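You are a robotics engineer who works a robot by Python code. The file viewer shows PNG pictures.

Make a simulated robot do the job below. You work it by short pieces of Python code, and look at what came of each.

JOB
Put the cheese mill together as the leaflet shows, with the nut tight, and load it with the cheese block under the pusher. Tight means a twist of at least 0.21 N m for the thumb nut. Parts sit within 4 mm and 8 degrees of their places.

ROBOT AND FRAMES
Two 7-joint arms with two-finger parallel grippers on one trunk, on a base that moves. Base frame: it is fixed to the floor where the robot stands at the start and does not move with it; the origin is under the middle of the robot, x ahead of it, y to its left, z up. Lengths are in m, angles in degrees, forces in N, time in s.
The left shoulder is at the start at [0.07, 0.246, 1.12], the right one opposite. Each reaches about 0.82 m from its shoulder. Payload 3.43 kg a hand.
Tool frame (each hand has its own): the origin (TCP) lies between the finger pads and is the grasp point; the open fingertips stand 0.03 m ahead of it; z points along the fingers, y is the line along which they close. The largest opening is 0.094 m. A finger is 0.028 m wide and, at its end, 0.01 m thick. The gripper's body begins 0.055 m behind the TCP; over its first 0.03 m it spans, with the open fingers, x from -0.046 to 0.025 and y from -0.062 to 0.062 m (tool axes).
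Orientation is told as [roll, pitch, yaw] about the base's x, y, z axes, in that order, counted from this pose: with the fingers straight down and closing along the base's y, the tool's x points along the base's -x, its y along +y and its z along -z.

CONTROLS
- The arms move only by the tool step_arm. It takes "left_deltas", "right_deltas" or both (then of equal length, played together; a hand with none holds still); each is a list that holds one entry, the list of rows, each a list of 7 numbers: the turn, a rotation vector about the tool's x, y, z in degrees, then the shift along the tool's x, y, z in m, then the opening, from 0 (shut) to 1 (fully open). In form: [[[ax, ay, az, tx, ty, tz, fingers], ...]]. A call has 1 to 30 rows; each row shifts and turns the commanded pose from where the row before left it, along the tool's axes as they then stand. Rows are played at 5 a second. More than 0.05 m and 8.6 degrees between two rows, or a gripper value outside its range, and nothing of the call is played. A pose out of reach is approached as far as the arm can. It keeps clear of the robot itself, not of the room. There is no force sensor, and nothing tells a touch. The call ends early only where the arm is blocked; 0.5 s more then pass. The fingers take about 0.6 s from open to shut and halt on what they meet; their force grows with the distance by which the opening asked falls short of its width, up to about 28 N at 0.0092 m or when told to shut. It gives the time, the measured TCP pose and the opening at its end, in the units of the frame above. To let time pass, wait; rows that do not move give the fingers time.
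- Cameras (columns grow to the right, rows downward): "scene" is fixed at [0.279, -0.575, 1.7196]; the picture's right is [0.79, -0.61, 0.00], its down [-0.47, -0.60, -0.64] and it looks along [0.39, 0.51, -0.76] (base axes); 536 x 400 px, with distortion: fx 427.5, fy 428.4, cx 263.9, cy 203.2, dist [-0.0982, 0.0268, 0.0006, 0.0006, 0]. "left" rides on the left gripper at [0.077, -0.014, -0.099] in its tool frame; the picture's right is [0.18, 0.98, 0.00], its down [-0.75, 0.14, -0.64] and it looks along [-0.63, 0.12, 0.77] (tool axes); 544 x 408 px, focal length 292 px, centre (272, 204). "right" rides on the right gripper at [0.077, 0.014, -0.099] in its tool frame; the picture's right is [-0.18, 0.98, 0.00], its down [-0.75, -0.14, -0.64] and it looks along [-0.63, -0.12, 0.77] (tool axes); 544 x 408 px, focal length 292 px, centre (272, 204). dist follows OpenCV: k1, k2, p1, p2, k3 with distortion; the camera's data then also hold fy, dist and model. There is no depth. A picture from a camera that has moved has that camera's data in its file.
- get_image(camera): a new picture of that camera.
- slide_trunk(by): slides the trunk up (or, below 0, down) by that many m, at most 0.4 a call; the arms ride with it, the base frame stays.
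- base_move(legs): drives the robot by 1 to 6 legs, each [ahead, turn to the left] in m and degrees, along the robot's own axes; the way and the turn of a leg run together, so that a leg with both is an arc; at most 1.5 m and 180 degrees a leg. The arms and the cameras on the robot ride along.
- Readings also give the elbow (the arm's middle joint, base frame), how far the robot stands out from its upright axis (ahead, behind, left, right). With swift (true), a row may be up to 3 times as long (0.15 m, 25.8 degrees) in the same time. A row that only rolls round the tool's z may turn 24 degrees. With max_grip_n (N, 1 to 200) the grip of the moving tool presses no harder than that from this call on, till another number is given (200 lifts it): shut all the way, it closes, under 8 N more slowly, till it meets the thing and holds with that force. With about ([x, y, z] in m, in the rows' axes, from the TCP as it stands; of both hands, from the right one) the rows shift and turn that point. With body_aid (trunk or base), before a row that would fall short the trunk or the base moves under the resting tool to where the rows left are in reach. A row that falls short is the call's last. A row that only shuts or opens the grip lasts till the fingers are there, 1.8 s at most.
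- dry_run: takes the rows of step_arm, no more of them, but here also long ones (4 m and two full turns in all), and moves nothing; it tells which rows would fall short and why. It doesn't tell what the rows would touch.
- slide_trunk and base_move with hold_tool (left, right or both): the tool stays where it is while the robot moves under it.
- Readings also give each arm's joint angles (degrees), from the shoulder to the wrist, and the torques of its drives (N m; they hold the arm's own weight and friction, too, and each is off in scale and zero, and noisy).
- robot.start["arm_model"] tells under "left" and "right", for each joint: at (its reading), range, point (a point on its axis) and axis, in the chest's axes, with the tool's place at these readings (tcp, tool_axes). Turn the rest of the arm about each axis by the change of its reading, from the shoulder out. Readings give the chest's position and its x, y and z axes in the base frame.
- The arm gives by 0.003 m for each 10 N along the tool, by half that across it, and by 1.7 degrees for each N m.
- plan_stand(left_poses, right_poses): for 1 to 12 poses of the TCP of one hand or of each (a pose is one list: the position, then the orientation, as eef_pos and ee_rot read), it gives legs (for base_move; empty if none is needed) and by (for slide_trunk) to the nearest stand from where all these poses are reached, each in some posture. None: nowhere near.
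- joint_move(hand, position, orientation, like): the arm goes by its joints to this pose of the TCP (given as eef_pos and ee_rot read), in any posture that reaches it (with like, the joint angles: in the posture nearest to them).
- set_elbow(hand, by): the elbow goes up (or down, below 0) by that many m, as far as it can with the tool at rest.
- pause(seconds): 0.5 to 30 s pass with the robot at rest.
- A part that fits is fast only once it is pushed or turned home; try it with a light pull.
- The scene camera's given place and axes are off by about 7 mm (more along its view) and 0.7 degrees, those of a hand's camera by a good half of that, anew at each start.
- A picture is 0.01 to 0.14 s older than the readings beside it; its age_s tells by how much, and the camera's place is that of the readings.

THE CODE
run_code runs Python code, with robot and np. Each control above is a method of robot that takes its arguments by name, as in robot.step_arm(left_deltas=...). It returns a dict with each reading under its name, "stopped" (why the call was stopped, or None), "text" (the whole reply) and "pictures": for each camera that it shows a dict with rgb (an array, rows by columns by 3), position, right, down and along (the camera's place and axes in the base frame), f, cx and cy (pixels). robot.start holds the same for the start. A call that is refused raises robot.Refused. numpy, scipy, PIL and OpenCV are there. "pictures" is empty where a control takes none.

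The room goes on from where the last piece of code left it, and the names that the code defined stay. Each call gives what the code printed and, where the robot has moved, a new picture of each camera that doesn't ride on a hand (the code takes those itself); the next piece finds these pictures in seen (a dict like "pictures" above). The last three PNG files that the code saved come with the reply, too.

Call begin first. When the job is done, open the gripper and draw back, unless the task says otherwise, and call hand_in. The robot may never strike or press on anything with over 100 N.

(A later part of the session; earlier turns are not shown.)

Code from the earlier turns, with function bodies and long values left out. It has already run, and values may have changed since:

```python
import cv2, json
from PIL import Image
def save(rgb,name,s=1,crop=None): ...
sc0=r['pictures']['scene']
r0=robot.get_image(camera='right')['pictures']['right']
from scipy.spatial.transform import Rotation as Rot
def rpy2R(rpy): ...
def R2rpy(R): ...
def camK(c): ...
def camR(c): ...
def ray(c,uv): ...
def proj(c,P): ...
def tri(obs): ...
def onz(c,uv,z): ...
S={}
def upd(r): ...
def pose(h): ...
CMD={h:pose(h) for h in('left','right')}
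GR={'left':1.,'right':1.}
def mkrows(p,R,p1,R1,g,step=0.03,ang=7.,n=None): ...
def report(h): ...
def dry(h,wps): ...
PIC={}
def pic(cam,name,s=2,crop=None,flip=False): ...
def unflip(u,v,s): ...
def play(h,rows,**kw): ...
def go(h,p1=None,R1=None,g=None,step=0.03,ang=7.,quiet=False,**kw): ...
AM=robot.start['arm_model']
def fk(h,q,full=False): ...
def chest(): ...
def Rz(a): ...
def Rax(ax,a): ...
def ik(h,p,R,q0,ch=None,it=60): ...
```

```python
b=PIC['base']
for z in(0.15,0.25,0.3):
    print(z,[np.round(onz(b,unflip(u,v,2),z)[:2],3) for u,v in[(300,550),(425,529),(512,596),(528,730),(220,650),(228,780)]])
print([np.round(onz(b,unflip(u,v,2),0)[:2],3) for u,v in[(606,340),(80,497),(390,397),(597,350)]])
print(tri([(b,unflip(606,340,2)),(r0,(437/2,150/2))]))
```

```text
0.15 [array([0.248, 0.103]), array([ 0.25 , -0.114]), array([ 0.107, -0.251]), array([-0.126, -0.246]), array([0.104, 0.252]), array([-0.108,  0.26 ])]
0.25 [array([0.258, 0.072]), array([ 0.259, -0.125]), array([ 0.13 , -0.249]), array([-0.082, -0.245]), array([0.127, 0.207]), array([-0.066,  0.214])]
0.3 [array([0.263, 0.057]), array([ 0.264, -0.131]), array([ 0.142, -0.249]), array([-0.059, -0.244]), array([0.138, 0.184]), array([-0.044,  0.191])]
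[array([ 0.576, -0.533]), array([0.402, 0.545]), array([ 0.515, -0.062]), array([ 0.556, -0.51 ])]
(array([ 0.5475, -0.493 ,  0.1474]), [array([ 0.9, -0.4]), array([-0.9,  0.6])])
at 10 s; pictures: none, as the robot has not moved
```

```python
go('right',[0.36,-0.25,1.16],[0,0,0])
go('left',[0.42,0.22,1.17],[0,0,0])
r=upd(robot.base_move(legs=[[0,-24],[0.195,0],[0,48]]));print(r['text'])
for h in CMD:CMD[h]=pose(h)
```

```text
right pos [ 0.3597 -0.2471  1.1628] rot [0.0, -0.4, 0.0] gap 0.0941 err mm [-0.3  2.9  2.8] deg [ 0.  -0.4  0. ] q [154.6, 62.8, 61.4, 119.0, -4.6, -130.3, 100.6]
left pos [0.4207 0.2183 1.1697] rot [0.0, -0.1, -0.3] gap 0.0941 err mm [ 0.7 -1.7 -0.3] deg [-0.  -0.1 -0.3] q [169.6, 35.7, 33.1, 105.7, -2.7, -104.5, 68.5]
clock: 18.7
left_eef_pos: [0.4735, 0.2951, 1.1698]
left_ee_rot: [0.0, -0.2, 23.6]
left_finger_gap: 0.0941
left_joint angles: [169.7, 35.7, 33.0, 105.7, -2.8, -104.4, 68.3]
left_joint torques: [8.75, -3.24, 4.7, -6.99, 0.11, 0.21, -0.13]
left_elbow: [0.1422, 0.3464, 1.3588]
right_eef_pos: [0.6058, -0.1574, 1.1614]
right_ee_rot: [0.0, -0.3, 24.0]
right_finger_gap: 0.0941
right_joint angles: [154.8, 62.9, 61.2, 119.1, -4.6, -130.2, 100.5]
right_joint torques: [8.69, -6.28, 5.96, -4.77, 0.05, -0.07, 0.02]
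right_elbow: [0.5126, -0.4688, 1.2521]
trunk travel left (down, up): [-0.7, 0.14]
robot x, y, heading: [0.1794, -0.0776, 23.9]
stands out: [0.477, 0.272, 0.482, 0.566]
chest position: [0.1783, -0.0763, 1.1205]
chest axes: [[0.9145, 0.4045, -0.0001], [-0.4045, 0.9145, -0.0003], [0.0, 0.0003, 1.0]]
at 19 s; pictures: scene
```

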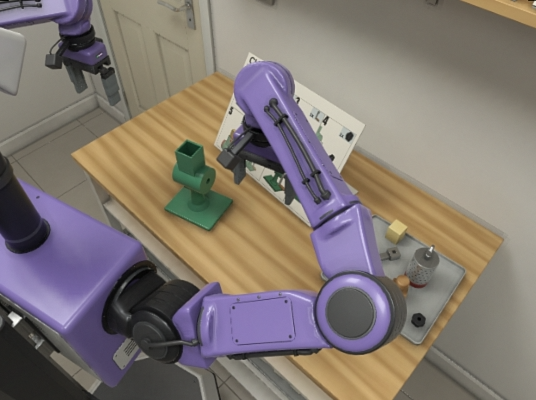

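```python
def simpath(h,wps,verbose=True):
    q=np.array(S[h+'_joint angles']);p,R=CMD[h];ok=True
    for p1,R1 in wps:
        p1=np.array(p1,float)
        if np.shape(R1)==(3,):R1=rpy2R(R1)
        w=Rot.from_matrix(R.T@R1).as_rotvec();n=int(max(2,np.linalg.norm(p1-p)/0.03,np.degrees(np.linalg.norm(w))/8));me=0
        for i in range(1,n+1):
            q,e,el=ik(h,p+(p1-p)*i/n,R@Rot.from_rotvec(w*i/n).as_matrix(),q);me=max(me,e)
        if verbose:print(np.round(p1,3),np.round(R2rpy(R1)),'q',np.round(q),'err %.4f'%me,'elbow',np.round(el,2))
        ok&=me<1e-3;p,R=p1,R1
    return ok
def lookpose(T,rpy,dist,off=(-0.0,0)):
    R=rpy2R(rpy) if np.shape(rpy)==(3,) else rpy
    return np.array(T)-R@np.array([off[0],off[1],dist]),R
T=[0.86,-0.36,0.85]
views=[lookpose(T,[0,-15,0],0.2),lookpose(T,[0,0,-40],0.18,(-0.03,0)),lookpose(T,[0,10,10],0.18,(-0.08,0)),lookpose(T,[0,0,55],0.18,(-0.03,0)),lookpose(T,[-15,0,95],0.18,(-0.03,0))]
simpath('right',views);dry('right',views);
```

```text
[ 0.808 -0.36   1.043] [  0. -15.   0.] q [ 144.   90.   53.  102.  -57. -116.   74.] err 0.0000 elbow [ 0.48 -0.53  1.13]
[ 0.837 -0.341  1.03 ] [  0.   0. -40.] q [ 137.   71.   47.   82.  -39. -115.  108.] err 0.0000 elbow [ 0.53 -0.48  1.19]
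[ 0.813 -0.368  1.041] [ 0. 10. 10.] q [ 135.   72.   51.   78.  -26. -135.   67.] err 0.0000 elbow [ 0.53 -0.48  1.19]
[ 0.843 -0.385  1.03 ] [ 0.  0. 55.] q [ 126.   77.   63.   78.  -41. -123.   12.] err 0.0000 elbow [ 0.53 -0.49  1.16]
[ 0.816 -0.394  1.024] [-15.   0.  95.] q [ 128.   93.   68.   99.  -59. -112.  -29.] err 0.0000 elbow [ 0.47 -0.53  1.12]
every row is in reach
at 19 s; pictures: scene
```

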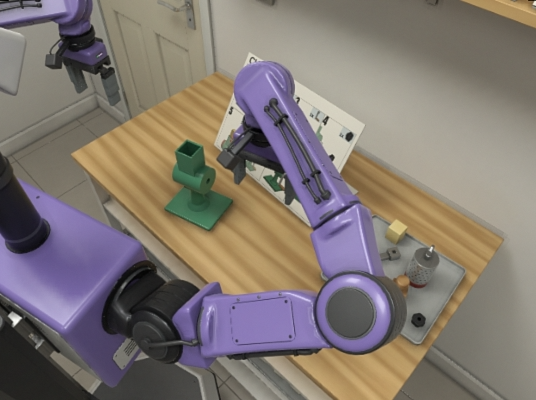

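```python
def rest(t=0.5): return upd(robot.pause(seconds=t))
def show(name,s=3,crop=None,out=None):
    save(PIC[name]['rgb'],(out or name)+'.png',s,crop)
for i,(p,R) in enumerate(views):
    go('right',p,R);rest();pic('right','t%d'%i,2)
for n in('t0','t1','t2'):show(n,2,out=n+'_')
```

```text
right pos [ 0.8068 -0.3607  1.0424] rot [0.0, -14.9, 0.3] gap 0.0941 err mm [-1.4 -0.7 -0.8] deg [-0.   0.1  0.3] q [147.9, 90.3, 49.5, 102.3, -56.3, -116.6, 73.6]
right pos [ 0.8368 -0.3424  1.0289] rot [-0.2, -0.1, -40.1] gap 0.0941 err mm [-0.2 -1.7 -1.1] deg [-0.2  0.1 -0.1] q [138.1, 71.1, 45.6, 82.1, -38.3, -115.3, 107.9]
right pos [ 0.8141 -0.3694  1.0398] rot [0.0, 9.9, 10.2] gap 0.0941 err mm [ 0.9 -1.1 -1.4] deg [ 0.  -0.1  0.2] q [134.4, 72.0, 50.8, 77.8, -26.0, -134.1, 66.0]
right pos [ 0.8436 -0.3861  1.0294] rot [0.3, 0.1, 55.1] gap 0.0941 err mm [ 0.8 -1.5 -0.6] deg [0.1 0.3 0.1] q [128.1, 76.2, 59.7, 77.9, -40.7, -122.2, 10.8]
right pos [ 0.8163 -0.3954  1.0224] rot [-15.0, -0.1, 95.1] gap 0.0941 err mm [ 0.1 -1.5 -1.5] deg [0.1 0.  0.1] q [131.9, 93.6, 63.6, 98.8, -59.5, -112.1, -29.7]
at 32 s; pictures: scene, t0_.png, t1_.png, t2_.png
```

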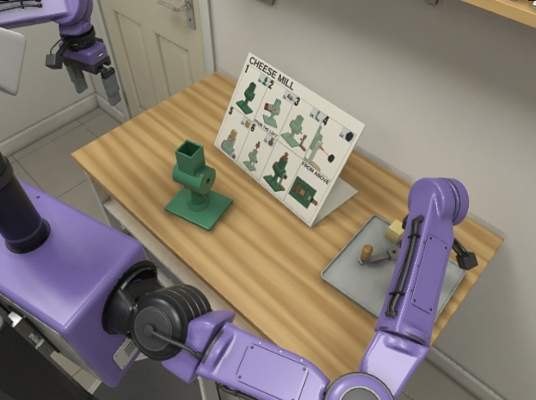

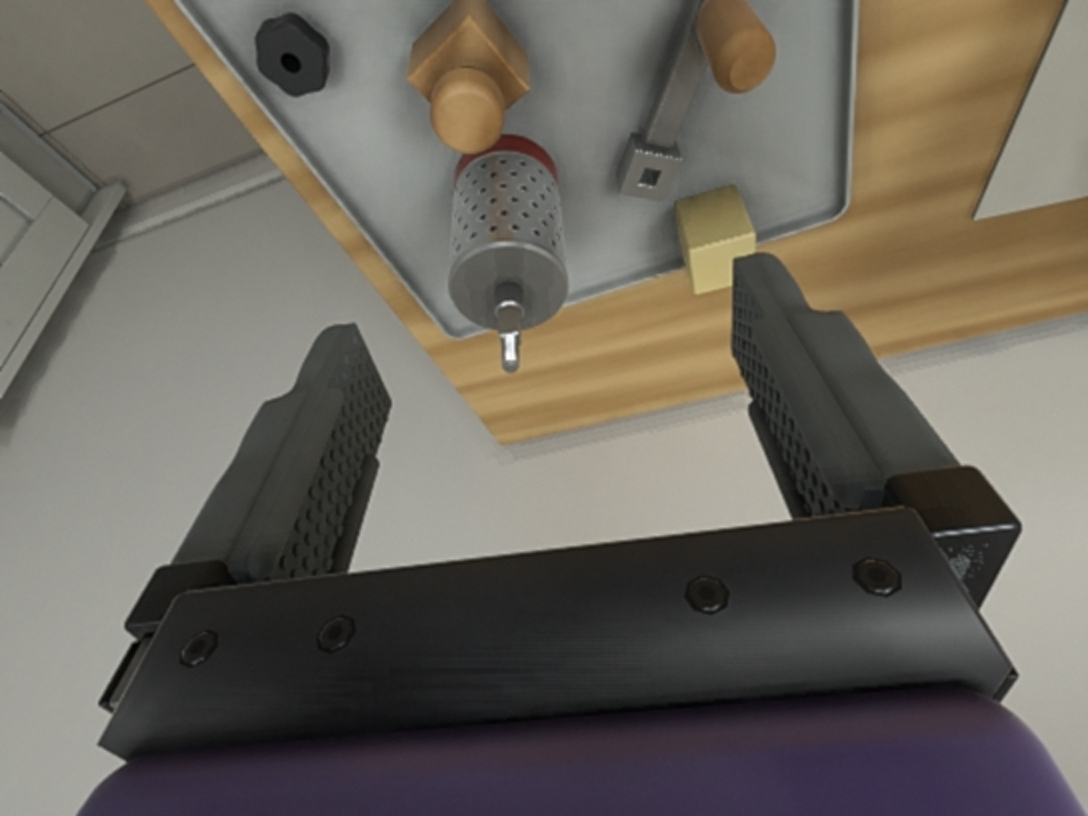

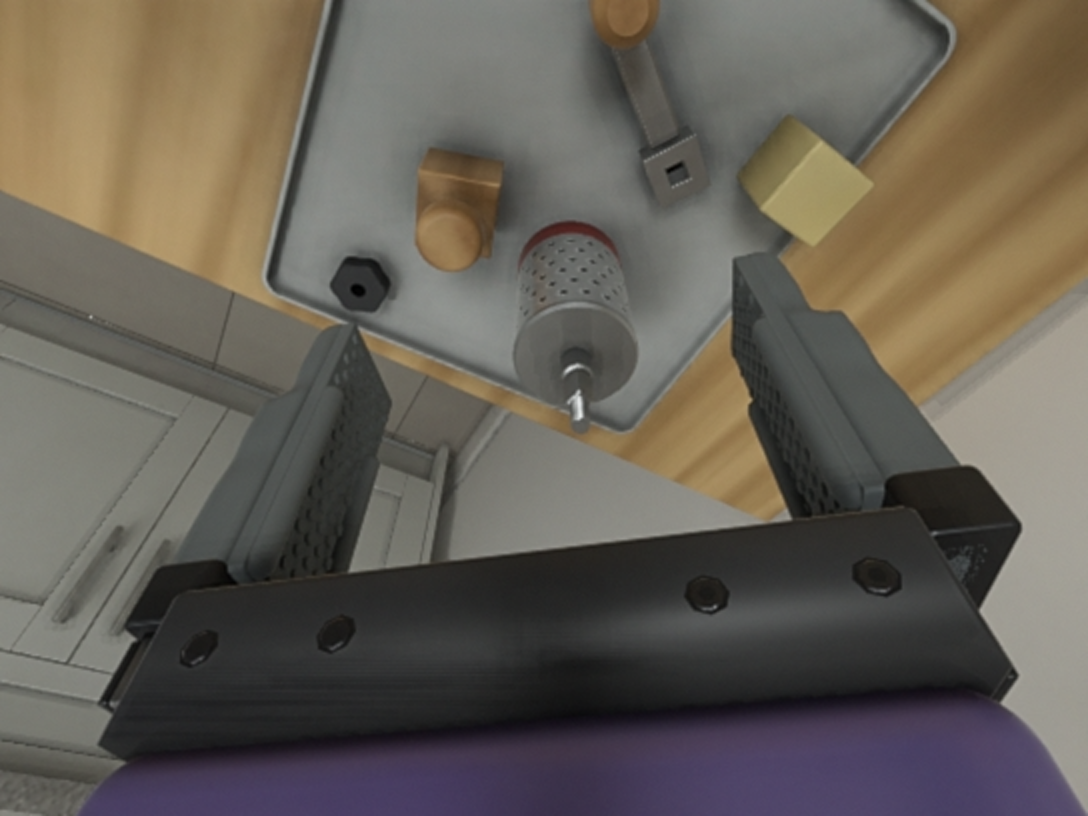

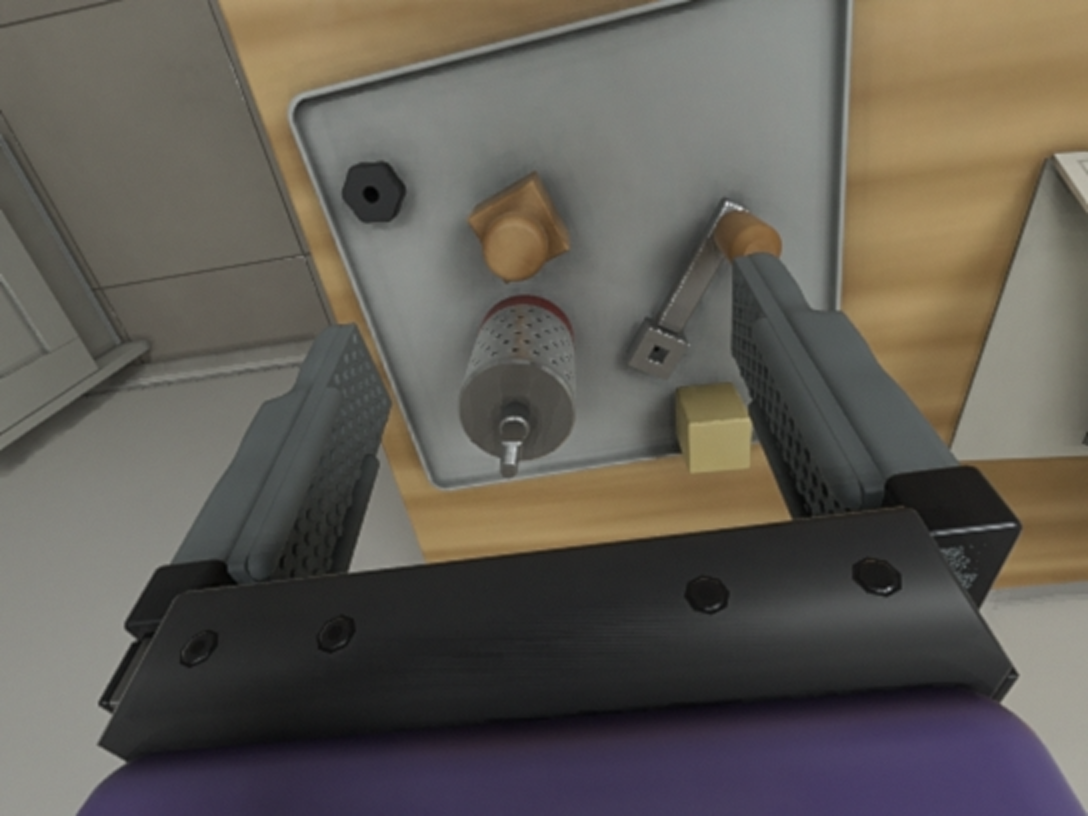

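```python
for n in('t3','t4'):show(n,2,out=n+'_')
def sheet(items,out,half=30,s=6,cols=5,marks=True):
    # items: (picname,(u,v)) ; tile centre = given pixel
    tiles=[]
    for it in items:
        n,uv=it[:2];rgb=np.ascontiguousarray(PIC[n]['rgb'])
        u0,v0=int(round(uv[0]))-half,int(round(uv[1]))-half
        M=np.array([[s,0,-(u0-0.5)*s-0.5],[0,s,-(v0-0.5)*s-0.5]],float)
        t=cv2.warpAffine(rgb,M,(2*half*s,2*half*s),flags=cv2.INTER_CUBIC)
        if len(it)>2:
            for q in np.atleast_2d(it[2]):
                x,y=M@np.r_[q,1];cv2.circle(t,(int(round(x*16)),int(round(y*16))),20,(255,0,255),-1,cv2.LINE_AA,4)
        cv2.putText(t,'%s %d,%d'%(n,u0,v0),(3,14),cv2.FONT_HERSHEY_SIMPLEX,0.5,(255,255,0),1,cv2.LINE_AA)
        t[-1]=255;t[:,-1]=255
        tiles.append(t)
    while len(tiles)%cols:tiles.append(np.zeros_like(tiles[0]))
    Image.fromarray(np.vstack([np.hstack(tiles[i:i+cols]) for i in range(0,len(tiles),cols)])).save(out+'.png')
nutP,e=tri([(PIC['t0'],(145,30.5)),(PIC['t1'],(179,144.5)),(PIC['t2'],(185,97))]);print(nutP,e)
hubP,e=tri([(PIC['t0'],(324.5,88)),(PIC['t1'],(338.5,87)),(PIC['t2'],(328.7,176.7))]);print(hubP,e)
tipP,e=tri([(PIC['t0'],(255,182)),(PIC['t1'],(290,212.5)),(PIC['t2'],(254,234.5))]);print(tipP,e)
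ts=['t%d'%i for i in range(5)]
sheet([(n,proj(PIC[n],P)[0]) for P in(nutP,hubP,tipP-[0,0,0.02]) for n in ts],'sh',half=27,s=6)
```

```text
[ 0.808  -0.4633  0.8474] [array([ 0. , -0.6]), array([-0.1,  0.4]), array([0.2, 0.2])]
[ 0.8935 -0.3126  0.8507] [array([-0.7, -0.7]), array([-0.5, -0.1]), array([0.8, 1. ])]
[ 0.8925 -0.3869  0.9628] [array([-0.2, -1.1]), array([-0.6,  0.3]), array([0.6, 1.3])]
at 32 s; pictures: t3_.png, t4_.png, sh.png
```

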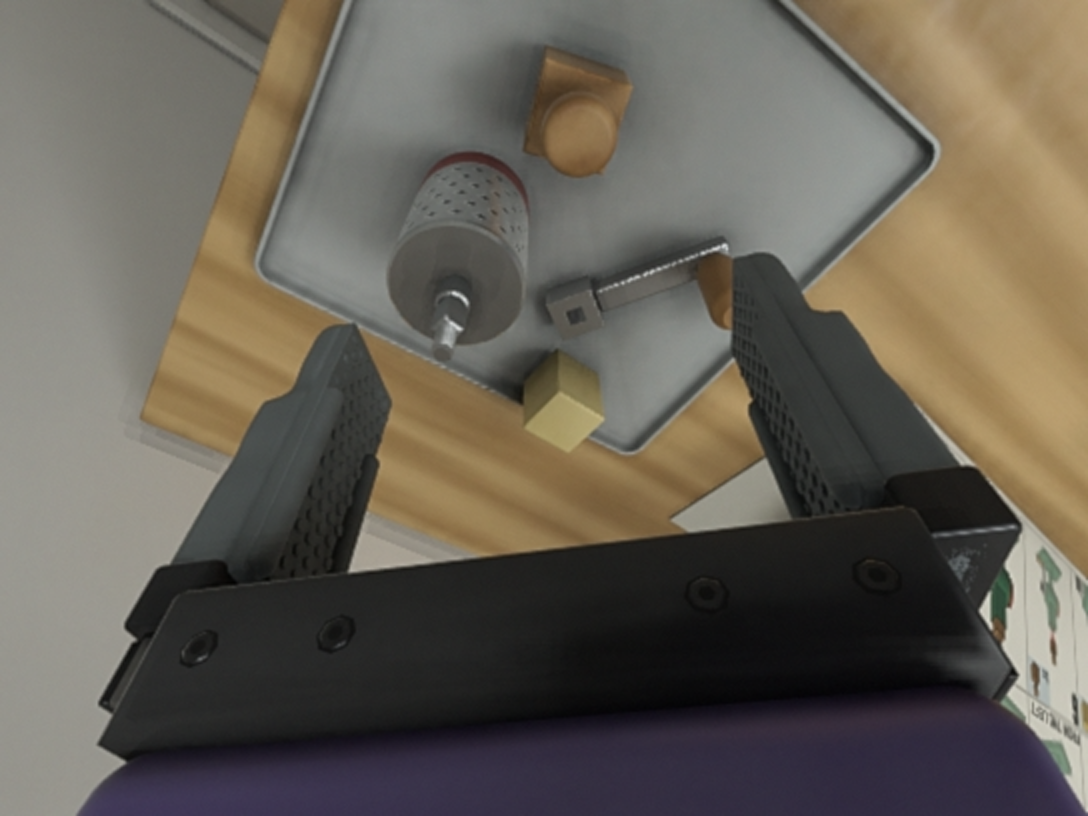

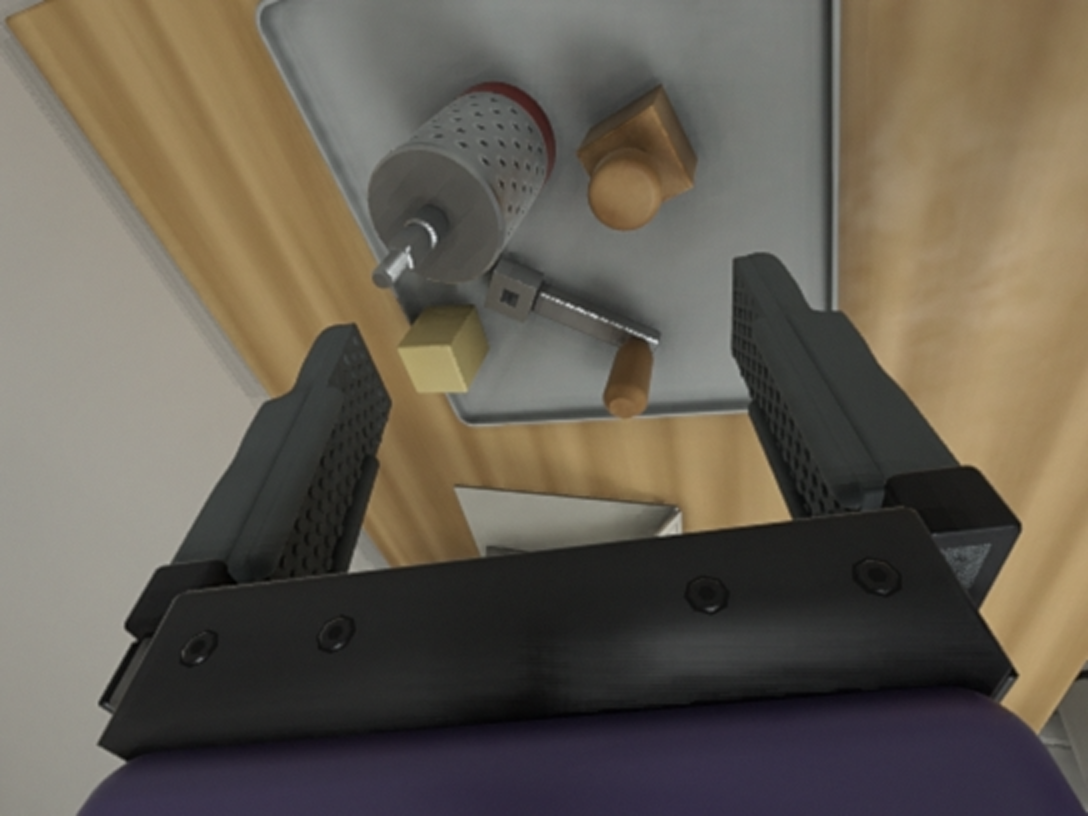

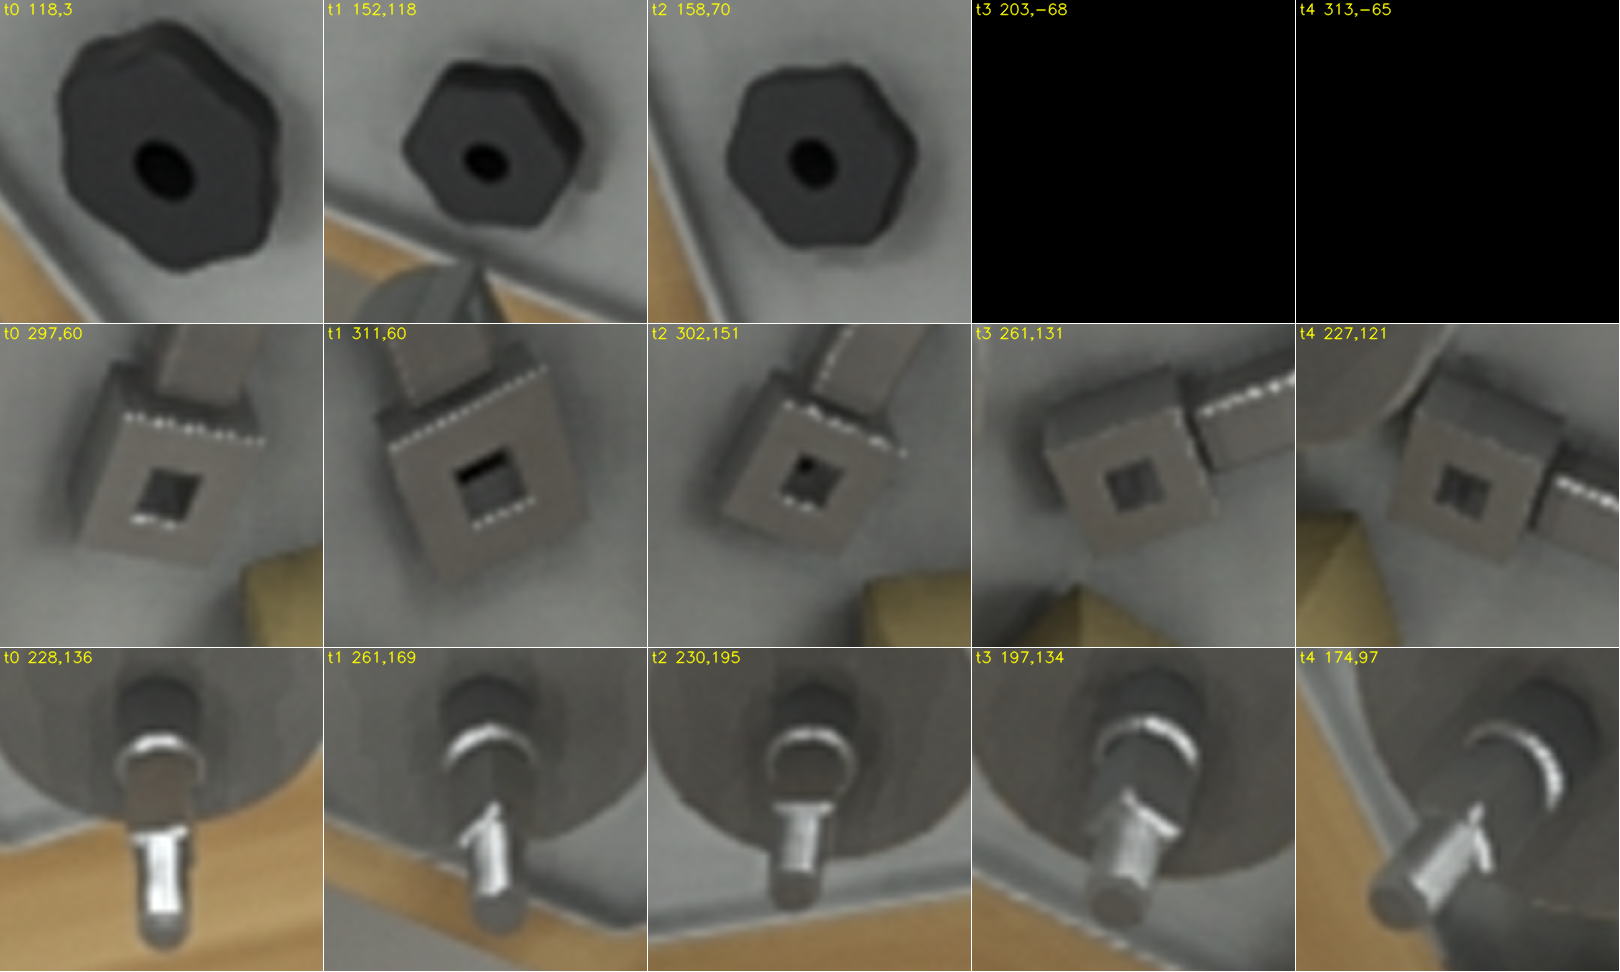

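```python
M0=np.array([0.596,0.123])
LO=np.array([0.7617,0.3028,0.8244]);Lu=np.array([0.7889,-0.1181,0.8244])-LO;Lu/=np.linalg.norm(Lu)
Lv=np.array([0.9097,0.1189,1.065])-LO;Lv-=Lu*(Lv@Lu);Lv/=np.linalg.norm(Lv);Ln=np.cross(Lu,Lv);print(Lu,Lv,Ln)
def handpts(h):
    sy=-0.014 if h=='left' else 0.014
    P=[[0,s*0.052,z,0.016] for s in(-1,1) for z in(0.02,0,-0.03)]
    P+=[[-0.01,y,-0.075,0.04] for y in(-0.04,0,0.04)]+[[0,0,z,0.05] for z in(-0.12,-0.16,-0.19)]+[[0.085,sy,-0.108,0.036]]
    return np.array(P,float)
def obst(P):
    d={}
    d['table']=np.where(P[:,0]*0.985+P[:,1]*0.17>0.43,P[:,2]-0.825,1)
    rr=np.linalg.norm(P[:,:2]-M0,axis=1)-0.05;zz=P[:,2]-1.037
    d['mill']=np.hypot(np.maximum(rr,0),np.maximum(zz,0))
    q=P-LO;u=q@Lu;v=q@Lv
    d['leaf']=np.linalg.norm(q-np.outer(np.clip(u,0,0.425),Lu)-np.outer(np.clip(v,0,0.305),Lv),axis=1)
    rr=np.linalg.norm(P[:,:2]-[0.88,-0.35],axis=1)-0.1
    d['tray']=np.hypot(np.maximum(rr,0),np.maximum(P[:,2]-0.965,0))
    return d
def clear(h,p,R,el=None,skip=()):
    H=handpts(h);P=p+H[:,:3]@R.T;rad=H[:,3]
    if el is not None:
        w=p-0.19*R[:,2];P=np.vstack([P,[w+(el-w)*t for t in(0.25,0.5,0.75,1)]]);rad=np.r_[rad,0.045,0.05,0.055,0.065]
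    d=obst(P);return min((float((v-rad).min()),k) for k,v in d.items() if k not in skip)
def seg(h,q,p,R,p1,R1,skip=()):
    w=Rot.from_matrix(R.T@R1).as_rotvec();n=int(max(2,np.linalg.norm(p1-p)/0.03,np.degrees(np.linalg.norm(w))/8));me=0;mc=(1,'');mj=0
    for i in range(1,n+1):
        pi,Ri=p+(p1-p)*i/n,R@Rot.from_rotvec(w*i/n).as_matrix()
        q2,e,el=ik(h,pi,Ri,q);mj=max(mj,abs(q2-q).max());q=q2;me=max(me,e);mc=min(mc,clear(h,pi,Ri,el,skip))
        if me>1e-3:break
    return q,me,mc,mj,el
def simpath(h,wps,skip=()):
    q=np.array(S[h+'_joint angles']);p,R=CMD[h]
    for p1,R1 in wps:
        p1=np.array(p1,float)
        if np.shape(R1)==(3,):R1=rpy2R(R1)
        q,me,mc,mj,el=seg(h,q,p,R,p1,R1,skip)
        print(np.round(p1,3),np.round(R2rpy(R1)),'q',np.round(q),'err %.4f clear %.3f %s jump %.0f'%(me,*mc,mj),'elbow',np.round(el,2));p,R=p1,R1
def zR(z,roll=0,xhint=(0,0,-1)):
    z=np.array(z,float)/np.linalg.norm(z);x=np.array(xhint,float);x-=z*(x@z);x/=np.linalg.norm(x)
    return np.array([x,np.cross(z,x),z]).T@Rz(roll)
def azel(az,el): return np.array([np.cos(np.radians(az))*np.cos(np.radians(el)),np.sin(np.radians(az))*np.cos(np.radians(el)),-np.sin(np.radians(el))])
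vr=[(np.array([0.70,-0.27,1.12]),rpy2R([0,-10,50]))]
for az,el,ro,di,ty in[(55,45,-60,0.2,0.0),(50,45,0,0.18,0.0),(45,45,60,0.2,0.0),(40,45,120,0.2,0.0),(20,55,90,0.18,0.0),(10,60,20,0.17,0.03),(10,55,-50,0.2,0.03),(20,50,-100,0.2,0.0),(30,25,-60,0.18,-0.02),(45,20,0,0.2,-0.02),(45,25,50,0.22,-0.02)]:
    vr.append(lookpose([0.84,ty,0.95],zR(azel(az,el),ro),di,(-0.01,0)))
simpath('right',vr)
```

```text
[ 0.0645 -0.9979  0.    ] [0.4906 0.0317 0.8708] [-0.869  -0.0562  0.4916]
[ 0.7  -0.27  1.12] [ -0. -10.  50.] q [ 138.   87.   73.  115.  -23. -137.   57.] err 0.0000 clear 0.037 tray jump 15 elbow [ 0.49 -0.52  1.15]
[ 0.764 -0.124  1.088] [-41. -21. 123.] q [125.  83.  72. 121. -66. -67. -33.] err 0.0000 clear 0.102 leaf jump 11 elbow [ 0.51 -0.51  1.15]
[ 0.754 -0.103  1.07 ] [  0. -45.  50.] q [125.  80.  68. 125. -76. -64.  40.] err 0.0000 clear 0.086 leaf jump 11 elbow [ 0.52 -0.5   1.16]
[ 0.731 -0.096  1.088] [ 41. -21. -23.] q [129.  79.  68. 130. -78. -70. 113.] err 0.0000 clear 0.092 leaf jump 11 elbow [ 0.52 -0.5   1.16]
[ 0.729 -0.082  1.095] [ 41.  21. -72.] q [168.  60.  26. 127. -70. -51. 170.] err 0.0152 clear 0.130 leaf jump 41 elbow [ 0.49 -0.47  1.27]
[ 0.74  -0.026  1.097] [ 35.  -0. -70.] q [168.  38.  24. 122. -62. -45. 170.] err 0.0034 clear 0.124 leaf jump 23 elbow [ 0.48 -0.4   1.35]
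[0.748 0.017 1.093] [ 11. -28. -13.] q [147.  25.  44. 103. -52. -72. 114.] err 0.0000 clear 0.082 mill jump 10 elbow [ 0.53 -0.3   1.34]
[0.723 0.002 1.11 ] [-28. -22.  65.] q [145.  35.  54. 111. -61. -82.  56.] err 0.0000 clear 0.077 mill jump 8 elbow [ 0.55 -0.34  1.32]
[ 0.724 -0.053  1.104] [-40.   6. 118.] q [142.  55.  58. 124. -74. -83.  -4.] err 0.0000 clear 0.084 mill jump 10 elbow [ 0.55 -0.42  1.26]
[ 0.701 -0.11   1.022] [-62. -27. 106.] q [ 136.   79.   48.  142. -117.  -67.   23.] err 0.0190 clear 0.135 leaf jump 13 elbow [ 0.52 -0.5   1.16]
[ 0.705 -0.155  1.009] [ -0. -70.  45.] q [ 134.   89.   44.  142. -129.  -55.   28.] err 0.0341 clear 0.129 leaf jump 12 elbow [ 0.49 -0.52  1.12]
[ 0.692 -0.157  1.037] [ 59. -36. -25.] q [ 132.  116.   45.  142. -110.  -36.   33.] err 0.0203 clear 0.102 tray jump 27 elbow [ 0.39 -0.55  1.03]
at 32 s; pictures: none, as the robot has not moved
```

```python
vr=[(np.array([0.70,-0.27,1.12]),rpy2R([0,-10,50]))]
for az,el,ro,di,ty in[(55,45,-60,0.2,0.0),(50,45,0,0.16,0.0),(45,45,60,0.2,0.0),(35,55,85,0.18,0.0),(10,60,20,0.16,0.03),(5,55,-50,0.18,0.03),(20,50,-100,0.18,0.0),(35,50,-150,0.18,0.0),(55,35,-120,0.18,0.05),(55,25,-60,0.18,0.05),(60,25,0,0.2,0.05),(60,30,50,0.2,0.05)]:
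    vr.append(lookpose([0.84,ty,0.95],zR(azel(az,el),ro),di,(-0.01,0)))
d=azel(-68,0);Mx=np.array([0.596,0.123,0.95])
simpath('right',vr+[(Mx+0.16*d,zR(-d,0,(0,0,1))@Rz(-120)),(Mx+0.16*d,zR(-d,0,(0,0,1))),(Mx+0.08*d,zR(-d,0,(0,0,1))),(Mx+0.08*d,zR(-d,80,(0,0,1)))])
```

```text
[ 0.7  -0.27  1.12] [ -0. -10.  50.] q [ 138.   87.   73.  115.  -23. -137.   57.] err 0.0000 clear 0.037 tray jump 15 elbow [ 0.49 -0.52  1.15]
[ 0.764 -0.124  1.088] [-41. -21. 123.] q [125.  83.  72. 121. -66. -67. -33.] err 0.0000 clear 0.102 leaf jump 11 elbow [ 0.51 -0.51  1.15]
[ 0.763 -0.092  1.056] [  0. -45.  50.] q [123.  78.  67. 123. -79. -61.  40.] err 0.0000 clear 0.071 leaf jump 11 elbow [ 0.53 -0.49  1.16]
[ 0.731 -0.096  1.088] [ 41. -21. -23.] q [130.  79.  68. 130. -78. -70. 113.] err 0.0000 clear 0.078 leaf jump 10 elbow [ 0.52 -0.5   1.16]
[ 0.749 -0.051  1.097] [ 35.  -3. -51.] q [132.  59.  66. 117. -68. -80. 155.] err 0.0000 clear 0.117 leaf jump 12 elbow [ 0.56 -0.43  1.23]
[0.753 0.018 1.084] [ 11. -28. -13.] q [127.  36.  67. 102. -63. -92. 125.] err 0.0000 clear 0.074 mill jump 6 elbow [ 0.59 -0.33  1.26]
[0.733 0.013 1.094] [-28. -22.  60.] q [ 124.   38.   74.  108.  -66. -102.   69.] err 0.0002 clear 0.070 mill jump 7 elbow [ 0.6  -0.33  1.25]
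[ 0.736 -0.048  1.089] [-40.   6. 118.] q [117.  59.  82. 123. -79. -96.  -1.] err 0.0000 clear 0.076 mill jump 11 elbow [ 0.58 -0.42  1.2 ]
[ 0.754 -0.067  1.093] [-23.  34. 178.] q [112.  67.  87. 121. -77. -85. -79.] err 0.0000 clear 0.113 leaf jump 11 elbow [ 0.57 -0.45  1.17]
[ 0.764 -0.073  1.057] [-51.  24. 163.] q [100.  80.  87. 125. -88. -49. -87.] err 0.0000 clear 0.081 leaf jump 13 elbow [ 0.52 -0.5   1.13]
[ 0.752 -0.09   1.022] [-62. -27. 131.] q [  93.   89.   83.  131. -109.  -28.  -26.] err 0.0001 clear 0.066 tray jump 11 elbow [ 0.49 -0.52  1.12]
[ 0.747 -0.111  1.025] [ -0. -65.  60.] q [ 94.  94.  84. 130. -86. -27.   7.] err 0.0001 clear 0.068 leaf jump 5 elbow [ 0.47 -0.54  1.12]
[ 0.745 -0.099  1.044] [ 53. -34.  -7.] q [ 96.  90.  87. 129. -83. -38.  66.] err 0.0002 clear 0.068 leaf jump 11 elbow [ 0.49 -0.53  1.12]
[ 0.656 -0.025  0.95 ] [ 90. -30.  22.] q [ 73.  69.  81. 105.  21. -62. -41.] err 0.0001 clear 0.055 table jump 25 elbow [ 0.56 -0.46  1.08]
code15:6: UserWarning: Gimbal lock detected. Setting third angle to zero since it is not possible to uniquely determine all angles.
  simpath('right',vr+[(Mx+0.16*d,zR(-d,0,(0,0,1))@Rz(-120)),(Mx+0.16*d,zR(-d,0,(0,0,1))),(Mx+0.08*d,zR(-d,0,(0,0,1))),(Mx+0.08*d,zR(-d,80,(0,0,1)))])
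[ 0.656 -0.025  0.95 ] [68. 90.  0.] q [ 90.  67.  62. 105.  31. -63.  72.] err 0.0001 clear 0.044 table jump 8 elbow [ 0.57 -0.45  1.11]
[0.626 0.049 0.95 ] [68. 90.  0.] q [ 87.  57.  65. 107.  34. -50.  64.] err 0.0000 clear 0.013 mill jump 7 elbow [ 0.6  -0.41  1.1 ]
[0.626 0.049 0.95 ] [ -90.   10. -158.] q [ 99.  53.  51. 107.  47. -54. 136.] err 0.0002 clear -0.005 mill jump 7 elbow [ 0.61 -0.4   1.13]
at 32 s; pictures: none, as the robot has not moved
```

```python
import warnings;warnings.filterwarnings('ignore')
go('right',[0.80,-0.38,1.10],[-15,0,95])
go('right',*vr[0])
for i,(p,R) in enumerate(vr[1:]):
    go('right',p,R);rest();pic('right','cr%d'%i,1)
def mosaic(names,out,cols=4,s=0.85):
    t=[cv2.resize(np.ascontiguousarray(PIC[n]['rgb']),None,fx=s,fy=s,interpolation=cv2.INTER_AREA if s<1 else cv2.INTER_CUBIC) for n in names]
    for a,n in zip(t,names):cv2.putText(a,n,(3,14),cv2.FONT_HERSHEY_SIMPLEX,0.5,(255,255,0),1,cv2.LINE_AA)
    while len(t)%cols:t.append(np.zeros_like(t[0]))
    Image.fromarray(np.vstack([np.hstack(t[i:i+cols]) for i in range(0,len(t),cols)])).save(out+'.png')
import os,glob
def pic(cam,name,s=None,crop=None,flip=False):
    c=robot.get_image(camera=cam)['pictures'][cam];PIC[name]=c;c['cam']=cam
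    c['tools']={h:pose(h) for h in('left','right')}
    if cam!='scene': c['tool']=pose(cam)
    if s: save(c['rgb'][::-1,::-1] if flip else c['rgb'],name+'.png',s,crop)
    return c
for i in range(12):os.remove('cr%d.png'%i)
mosaic(['cr%d'%i for i in range(12)],'mo')
```

```text
right pos [ 0.8006 -0.3804  1.1   ] rot [-15.0, -0.1, 95.0] gap 0.0941 err mm [ 0.6 -0.4  0. ] deg [0.1 0.  0. ] q [137.1, 89.3, 69.1, 98.1, -46.8, -128.3, -17.9]
right pos [ 0.7011 -0.2716  1.1185] rot [0.3, -9.7, 50.0] gap 0.0941 err mm [ 1.1 -1.6 -1.5] deg [-0.   0.4  0.1] q [142.1, 86.8, 69.0, 114.8, -22.7, -136.3, 56.3]
right pos [ 0.7655 -0.1225  1.0884] rot [-40.8, -21.0, 122.7] gap 0.0941 err mm [1.5 1.2 0.5] deg [ 0.2  0.2 -0.1] q [129.7, 82.3, 66.3, 120.5, -65.5, -66.0, -33.5]
right pos [ 0.7632 -0.0929  1.0563] rot [0.0, -45.2, 50.0] gap 0.0941 err mm [ 0.5 -0.8  0.2] deg [ 0.2 -0.1  0. ] q [125.9, 77.5, 64.5, 123.2, -78.7, -60.3, 39.7]
right pos [ 0.7321 -0.0975  1.0875] rot [40.8, -20.8, -23.0] gap 0.0941 err mm [ 0.7 -1.1 -0.4] deg [-0.1 -0.1 -0.2] q [127.9, 79.4, 69.6, 129.6, -78.2, -70.5, 113.4]
right pos [ 0.7477 -0.0523  1.0963] rot [34.8, -2.7, -51.1] gap 0.0941 err mm [-1.4 -0.8 -0.6] deg [ 0.1  0.2 -0.2] q [131.5, 59.6, 66.2, 117.0, -68.4, -79.6, 154.7]
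right pos [0.7539 0.0177 1.0839] rot [11.1, -27.9, -12.8] gap 0.0941 err mm [ 1.3 -0.4  0. ] deg [-0.   0.1 -0. ] q [126.8, 36.5, 67.6, 102.0, -62.9, -92.6, 124.4]
right pos [0.7356 0.0106 1.0925] rot [-28.2, -21.6, 60.5] gap 0.0941 err mm [ 3.  -2.3 -1.3] deg [-0.  0.  0.] q [124.0, 38.1, 73.7, 108.1, -66.4, -102.3, 68.7]
right pos [ 0.7389 -0.0508  1.0886] rot [-39.3, 6.3, 117.7] gap 0.0941 err mm [ 3.  -2.4 -0.4] deg [-0.   0.3 -0. ] q [117.8, 58.7, 80.7, 122.4, -78.4, -95.0, -2.3]
right pos [ 0.7537 -0.0687  1.0928] rot [-22.6, 33.8, 177.9] gap 0.0941 err mm [ 0.2 -2.  -0.7] deg [-0.1  0.  -0.2] q [114.5, 67.0, 84.7, 120.9, -76.4, -84.3, -79.6]
right pos [ 0.7646 -0.0754  1.0561] rot [-51.1, 24.3, 163.2] gap 0.0941 err mm [ 0.4 -2.  -1.2] deg [ 0.  -0.1 -0.1] q [104.9, 80.8, 82.9, 124.8, -87.2, -48.6, -87.5]
right pos [ 0.7526 -0.0907  1.0211] rot [-61.7, -27.2, 131.0] gap 0.0941 err mm [ 0.3 -0.4 -0.4] deg [ 0.2  0.2 -0.3] q [100.1, 89.1, 76.6, 131.0, -109.0, -28.5, -25.7]
right pos [ 0.747  -0.1117  1.0245] rot [-0.1, -65.1, 59.9] gap 0.0941 err mm [-0.3 -1.1 -1. ] deg [ 0.1 -0.1 -0.2] q [101.5, 94.0, 75.6, 129.9, -85.5, -26.8, 6.5]
right pos [ 0.7454 -0.1002  1.0435] rot [52.8, -33.5, -7.3] gap 0.0941 err mm [ 0.2 -1.2 -0.9] deg [-0.1  0.3 -0.2] q [105.1, 90.0, 78.0, 129.1, -83.1, -38.0, 65.6]
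at 68 s; pictures: scene, mo.png
```

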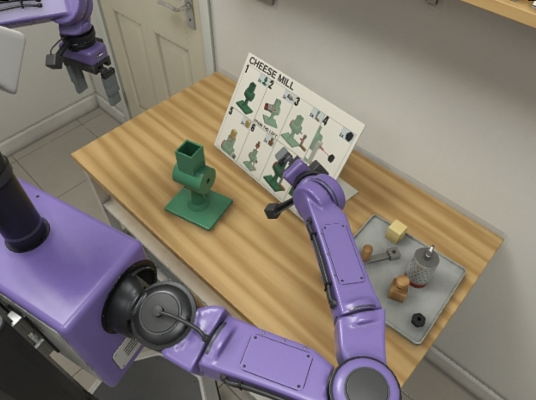

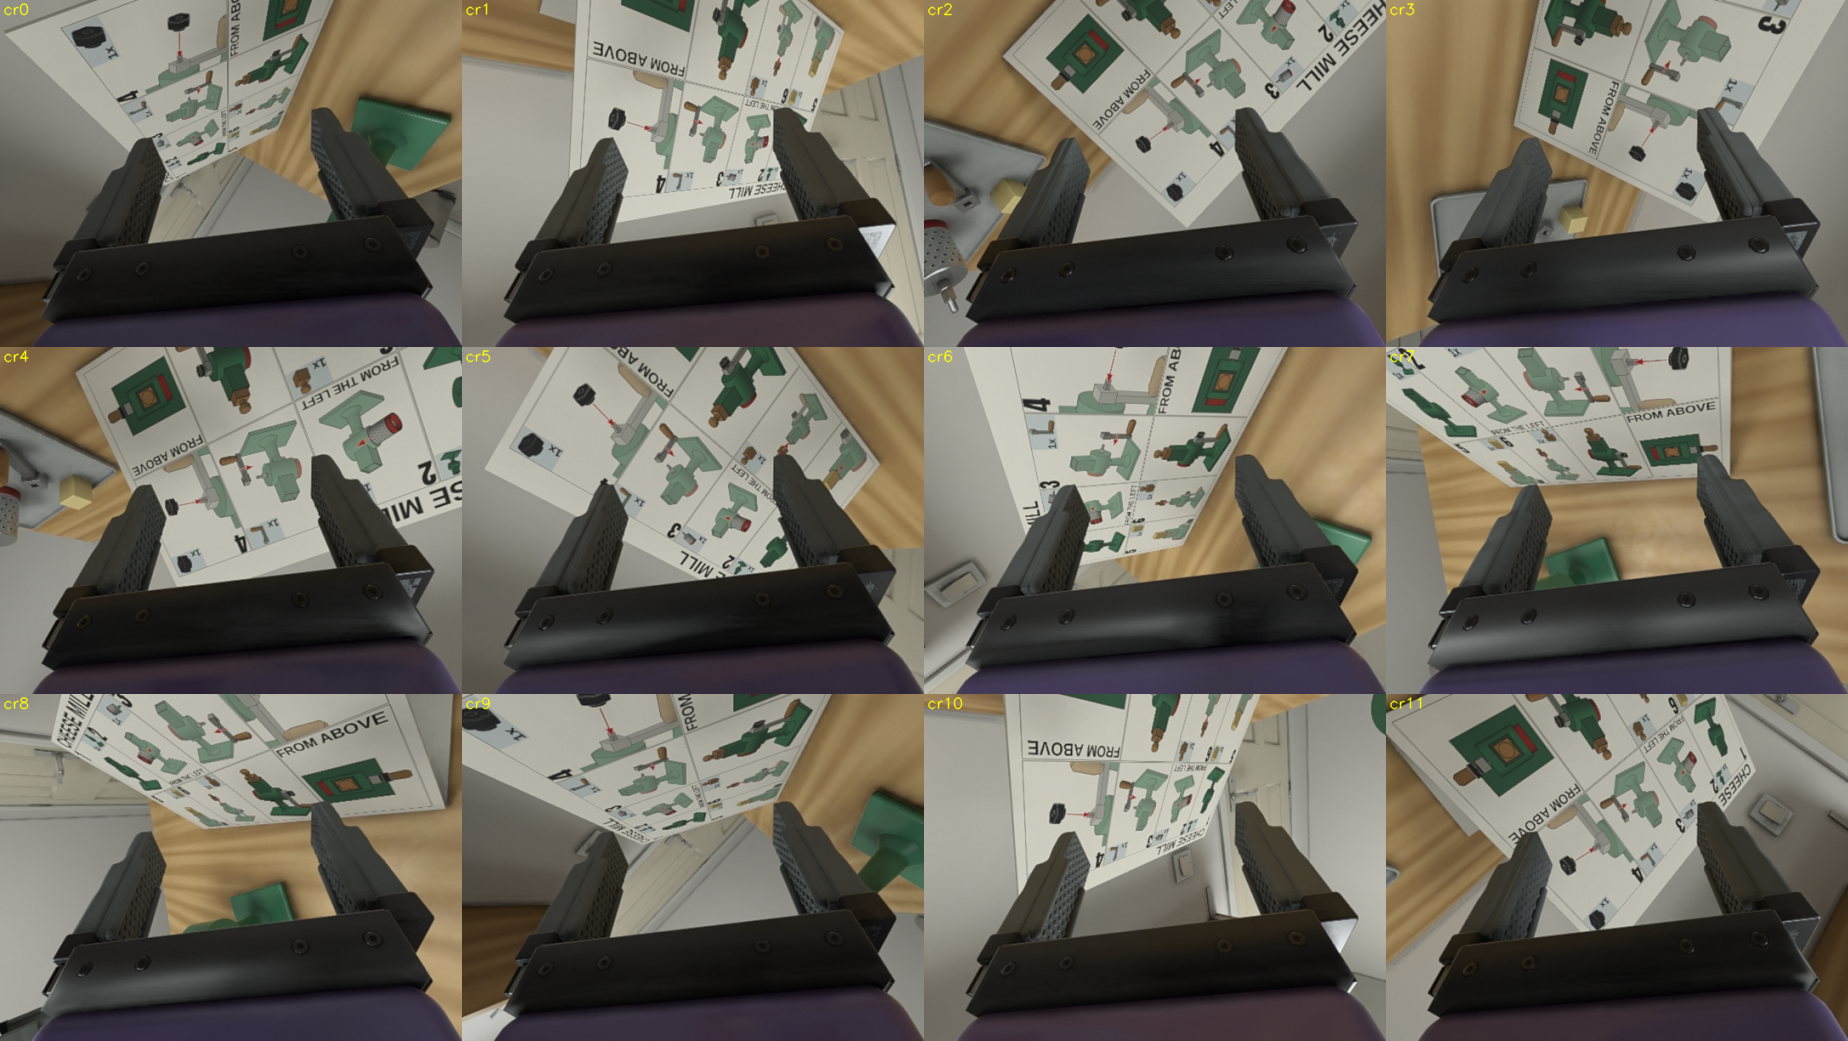

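```python
Tm=Mx+0.02*d
vm=[lookpose(Tm,zR(azel(az,el),ro),di,(0.0,0)) for az,el,ro,di in[(90,30,0,0.2),(100,15,-60,0.16),(112,5,-120,0.14),(112,0,-180,0.14),(95,25,-180,0.16)]]
simpath('right',vm+[([0.68,-0.2,1.1],rpy2R([0,0,150]))])
vl=[(np.array([0.6,0.3,1.17]),rpy2R([0,-20,0]))]
for az,el,ro,di,ty in[(-10,45,0,0.16,0.16),(-20,50,-55,0.16,0.18),(-30,45,-90,0.16,0.18),(-10,35,-40,0.16,0.2),(0,30,10,0.16,0.22),(10,45,60,0.16,0.2),(5,55,110,0.16,0.2),(-20,45,150,0.16,0.2),(-30,35,100,0.17,0.2),(-35,25,40,0.17,0.2)]:
    vl.append(lookpose([0.82,ty,0.96],zR(azel(az,el),ro),di,(-0.01,0)))
Tl=Mx-0.02*d
vml=[lookpose(Tl,zR(azel(az,el),ro),di,(0.0,0)) for az,el,ro,di in[(-60,35,20,0.2),(-35,20,60,0.17),(-68,5,100,0.15),(-68,0,180,0.15),(-40,20,180,0.17)]]
print();simpath('left',vl+vml)
```

```text
[ 0.603 -0.069  1.05 ] [  0. -60.  90.] q [109.  95.  77. 141. -48. -46. -20.] err 0.0000 clear 0.096 leaf jump 13 elbow [ 0.46 -0.54  1.12]
[ 0.63  -0.048  0.991] [ -73.  -29. -178.] q [ 103.   85.   62.  127.   -7.  -38. -141.] err 0.0001 clear 0.080 mill jump 17 elbow [ 0.51 -0.51  1.12]
[ 0.656 -0.025  0.962] [ -84.   30. -155.] q [  23.   66.  145.  114.  -18.  -58. -170.] err 0.0065 clear 0.067 leaf jump 47 elbow [ 0.51 -0.48  1.01]
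[ 0.656 -0.025  0.95 ] [68. 90.  0.] q [  31.   55.  145.  106.  -28.  -75. -170.] err 0.0542 clear 0.064 table jump 17 elbow [ 0.54 -0.44  0.98]
[ 0.616 -0.04   1.018] [ -0.  65. -85.] q [ 167.   54.    0.  135. -157.   29. -125.] err 0.0000 clear 0.083 mill jump 133 elbow [ 0.5  -0.46  1.28]
[ 0.68 -0.2   1.1 ] [  0.   0. 150.] q [ 168.  -21.  -20.  142. -108.   84. -144.] err 0.0078 clear 0.090 mill jump 39 elbow [ 0.38 -0.15  1.38]

[0.6  0.3  1.17] [  0. -20.   0.] q [151.  36.  47.  94. -26. -84.  41.] err 0.0000 clear 0.121 mill jump 7 elbow [0.21 0.37 1.33]
[0.702 0.181 1.066] [  0. -45. -10.] q [140.  22.  45. 103. -71. -30.  50.] err 0.0001 clear 0.016 mill jump 10 elbow [0.28 0.34 1.32]
[0.716 0.209 1.079] [-35. -22.  42.] q [135.  25.  48.  92. -42. -39.  69.] err 0.0000 clear 0.020 mill jump 5 elbow [0.29 0.35 1.3 ]
[0.717 0.228 1.073] [-45.  -0.  60.] q [131.  31.  49.  91. -30. -37.  79.] err 0.0000 clear 0.072 mill jump 4 elbow [0.28 0.38 1.28]
[0.685 0.217 1.045] [-43. -39.  46.] q [156.  -1.  15. 113. -61.  18.  76.] err 0.0002 clear -0.007 mill jump 18 elbow [0.28 0.22 1.37]
[0.677 0.222 1.031] [ 17. -59. -19.] q [160. -21.   9. 119. -39.  33.  20.] err 0.0001 clear -0.010 mill jump 16 elbow [0.3  0.13 1.36]
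[0.704 0.188 1.07 ] [ 41. -21. -58.] q [155.  -1.  30. 103. -61. -22.  12.] err 0.0001 clear 0.001 mill jump 14 elbow [0.29 0.22 1.37]
[0.731 0.202 1.093] [  33.   11. -102.] q [136.  15.  51.  87. -52. -54. -54.] err 0.0000 clear 0.017 mill jump 12 elbow [0.32 0.31 1.31]
[0.721 0.241 1.079] [  27.   38. -161.] q [ 120.   37.   66.   93.  -61.  -46. -129.] err 0.0000 clear 0.066 mill jump 13 elbow [0.28 0.41 1.23]
[0.705 0.278 1.059] [  55.    8. -126.] q [ 114.   48.   66.   95.  -48.  -35. -113.] err 0.0000 clear 0.090 mill jump 3 elbow [0.25 0.44 1.2 ]
[0.695 0.295 1.025] [ 54. -44. -98.] q [106.  54.  67.  95. -24. -27. -90.] err 0.0000 clear 0.093 mill jump 4 elbow [0.23 0.45 1.16]
[0.507 0.283 1.065] [ 26. -50. -92.] q [127.  79.  59. 117. -17. -68. -62.] err 0.0000 clear 0.069 mill jump 8 elbow [0.1  0.46 1.16]
[0.458 0.233 1.008] [  67.  -28. -114.] q [ 118.  103.   52.  142.  -46.  -32. -103.] err 0.0190 clear 0.081 mill jump 23 elbow [0.   0.43 1.09]
[0.533 0.28  0.963] [  85.   10. -159.] q [  32.   64.  137.  100.   -5.  -77. -170.] err 0.0002 clear 0.064 table jump 107 elbow [0.13 0.45 1.01]
[0.532 0.281 0.95 ] [-112.   90.    0.] q [  28.   60.  145.   99.  -10.  -81. -170.] err 0.0093 clear 0.062 table jump 8 elbow [0.13 0.44 0.99]
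[0.466 0.244 1.008] [  0.  70. 140.] q [ 168.   31.  -17.  140. -121.   55. -170.] err 0.0047 clear 0.091 mill jump 152 elbow [0.15 0.35 1.35]
at 68 s; pictures: none, as the robot has not moved
```

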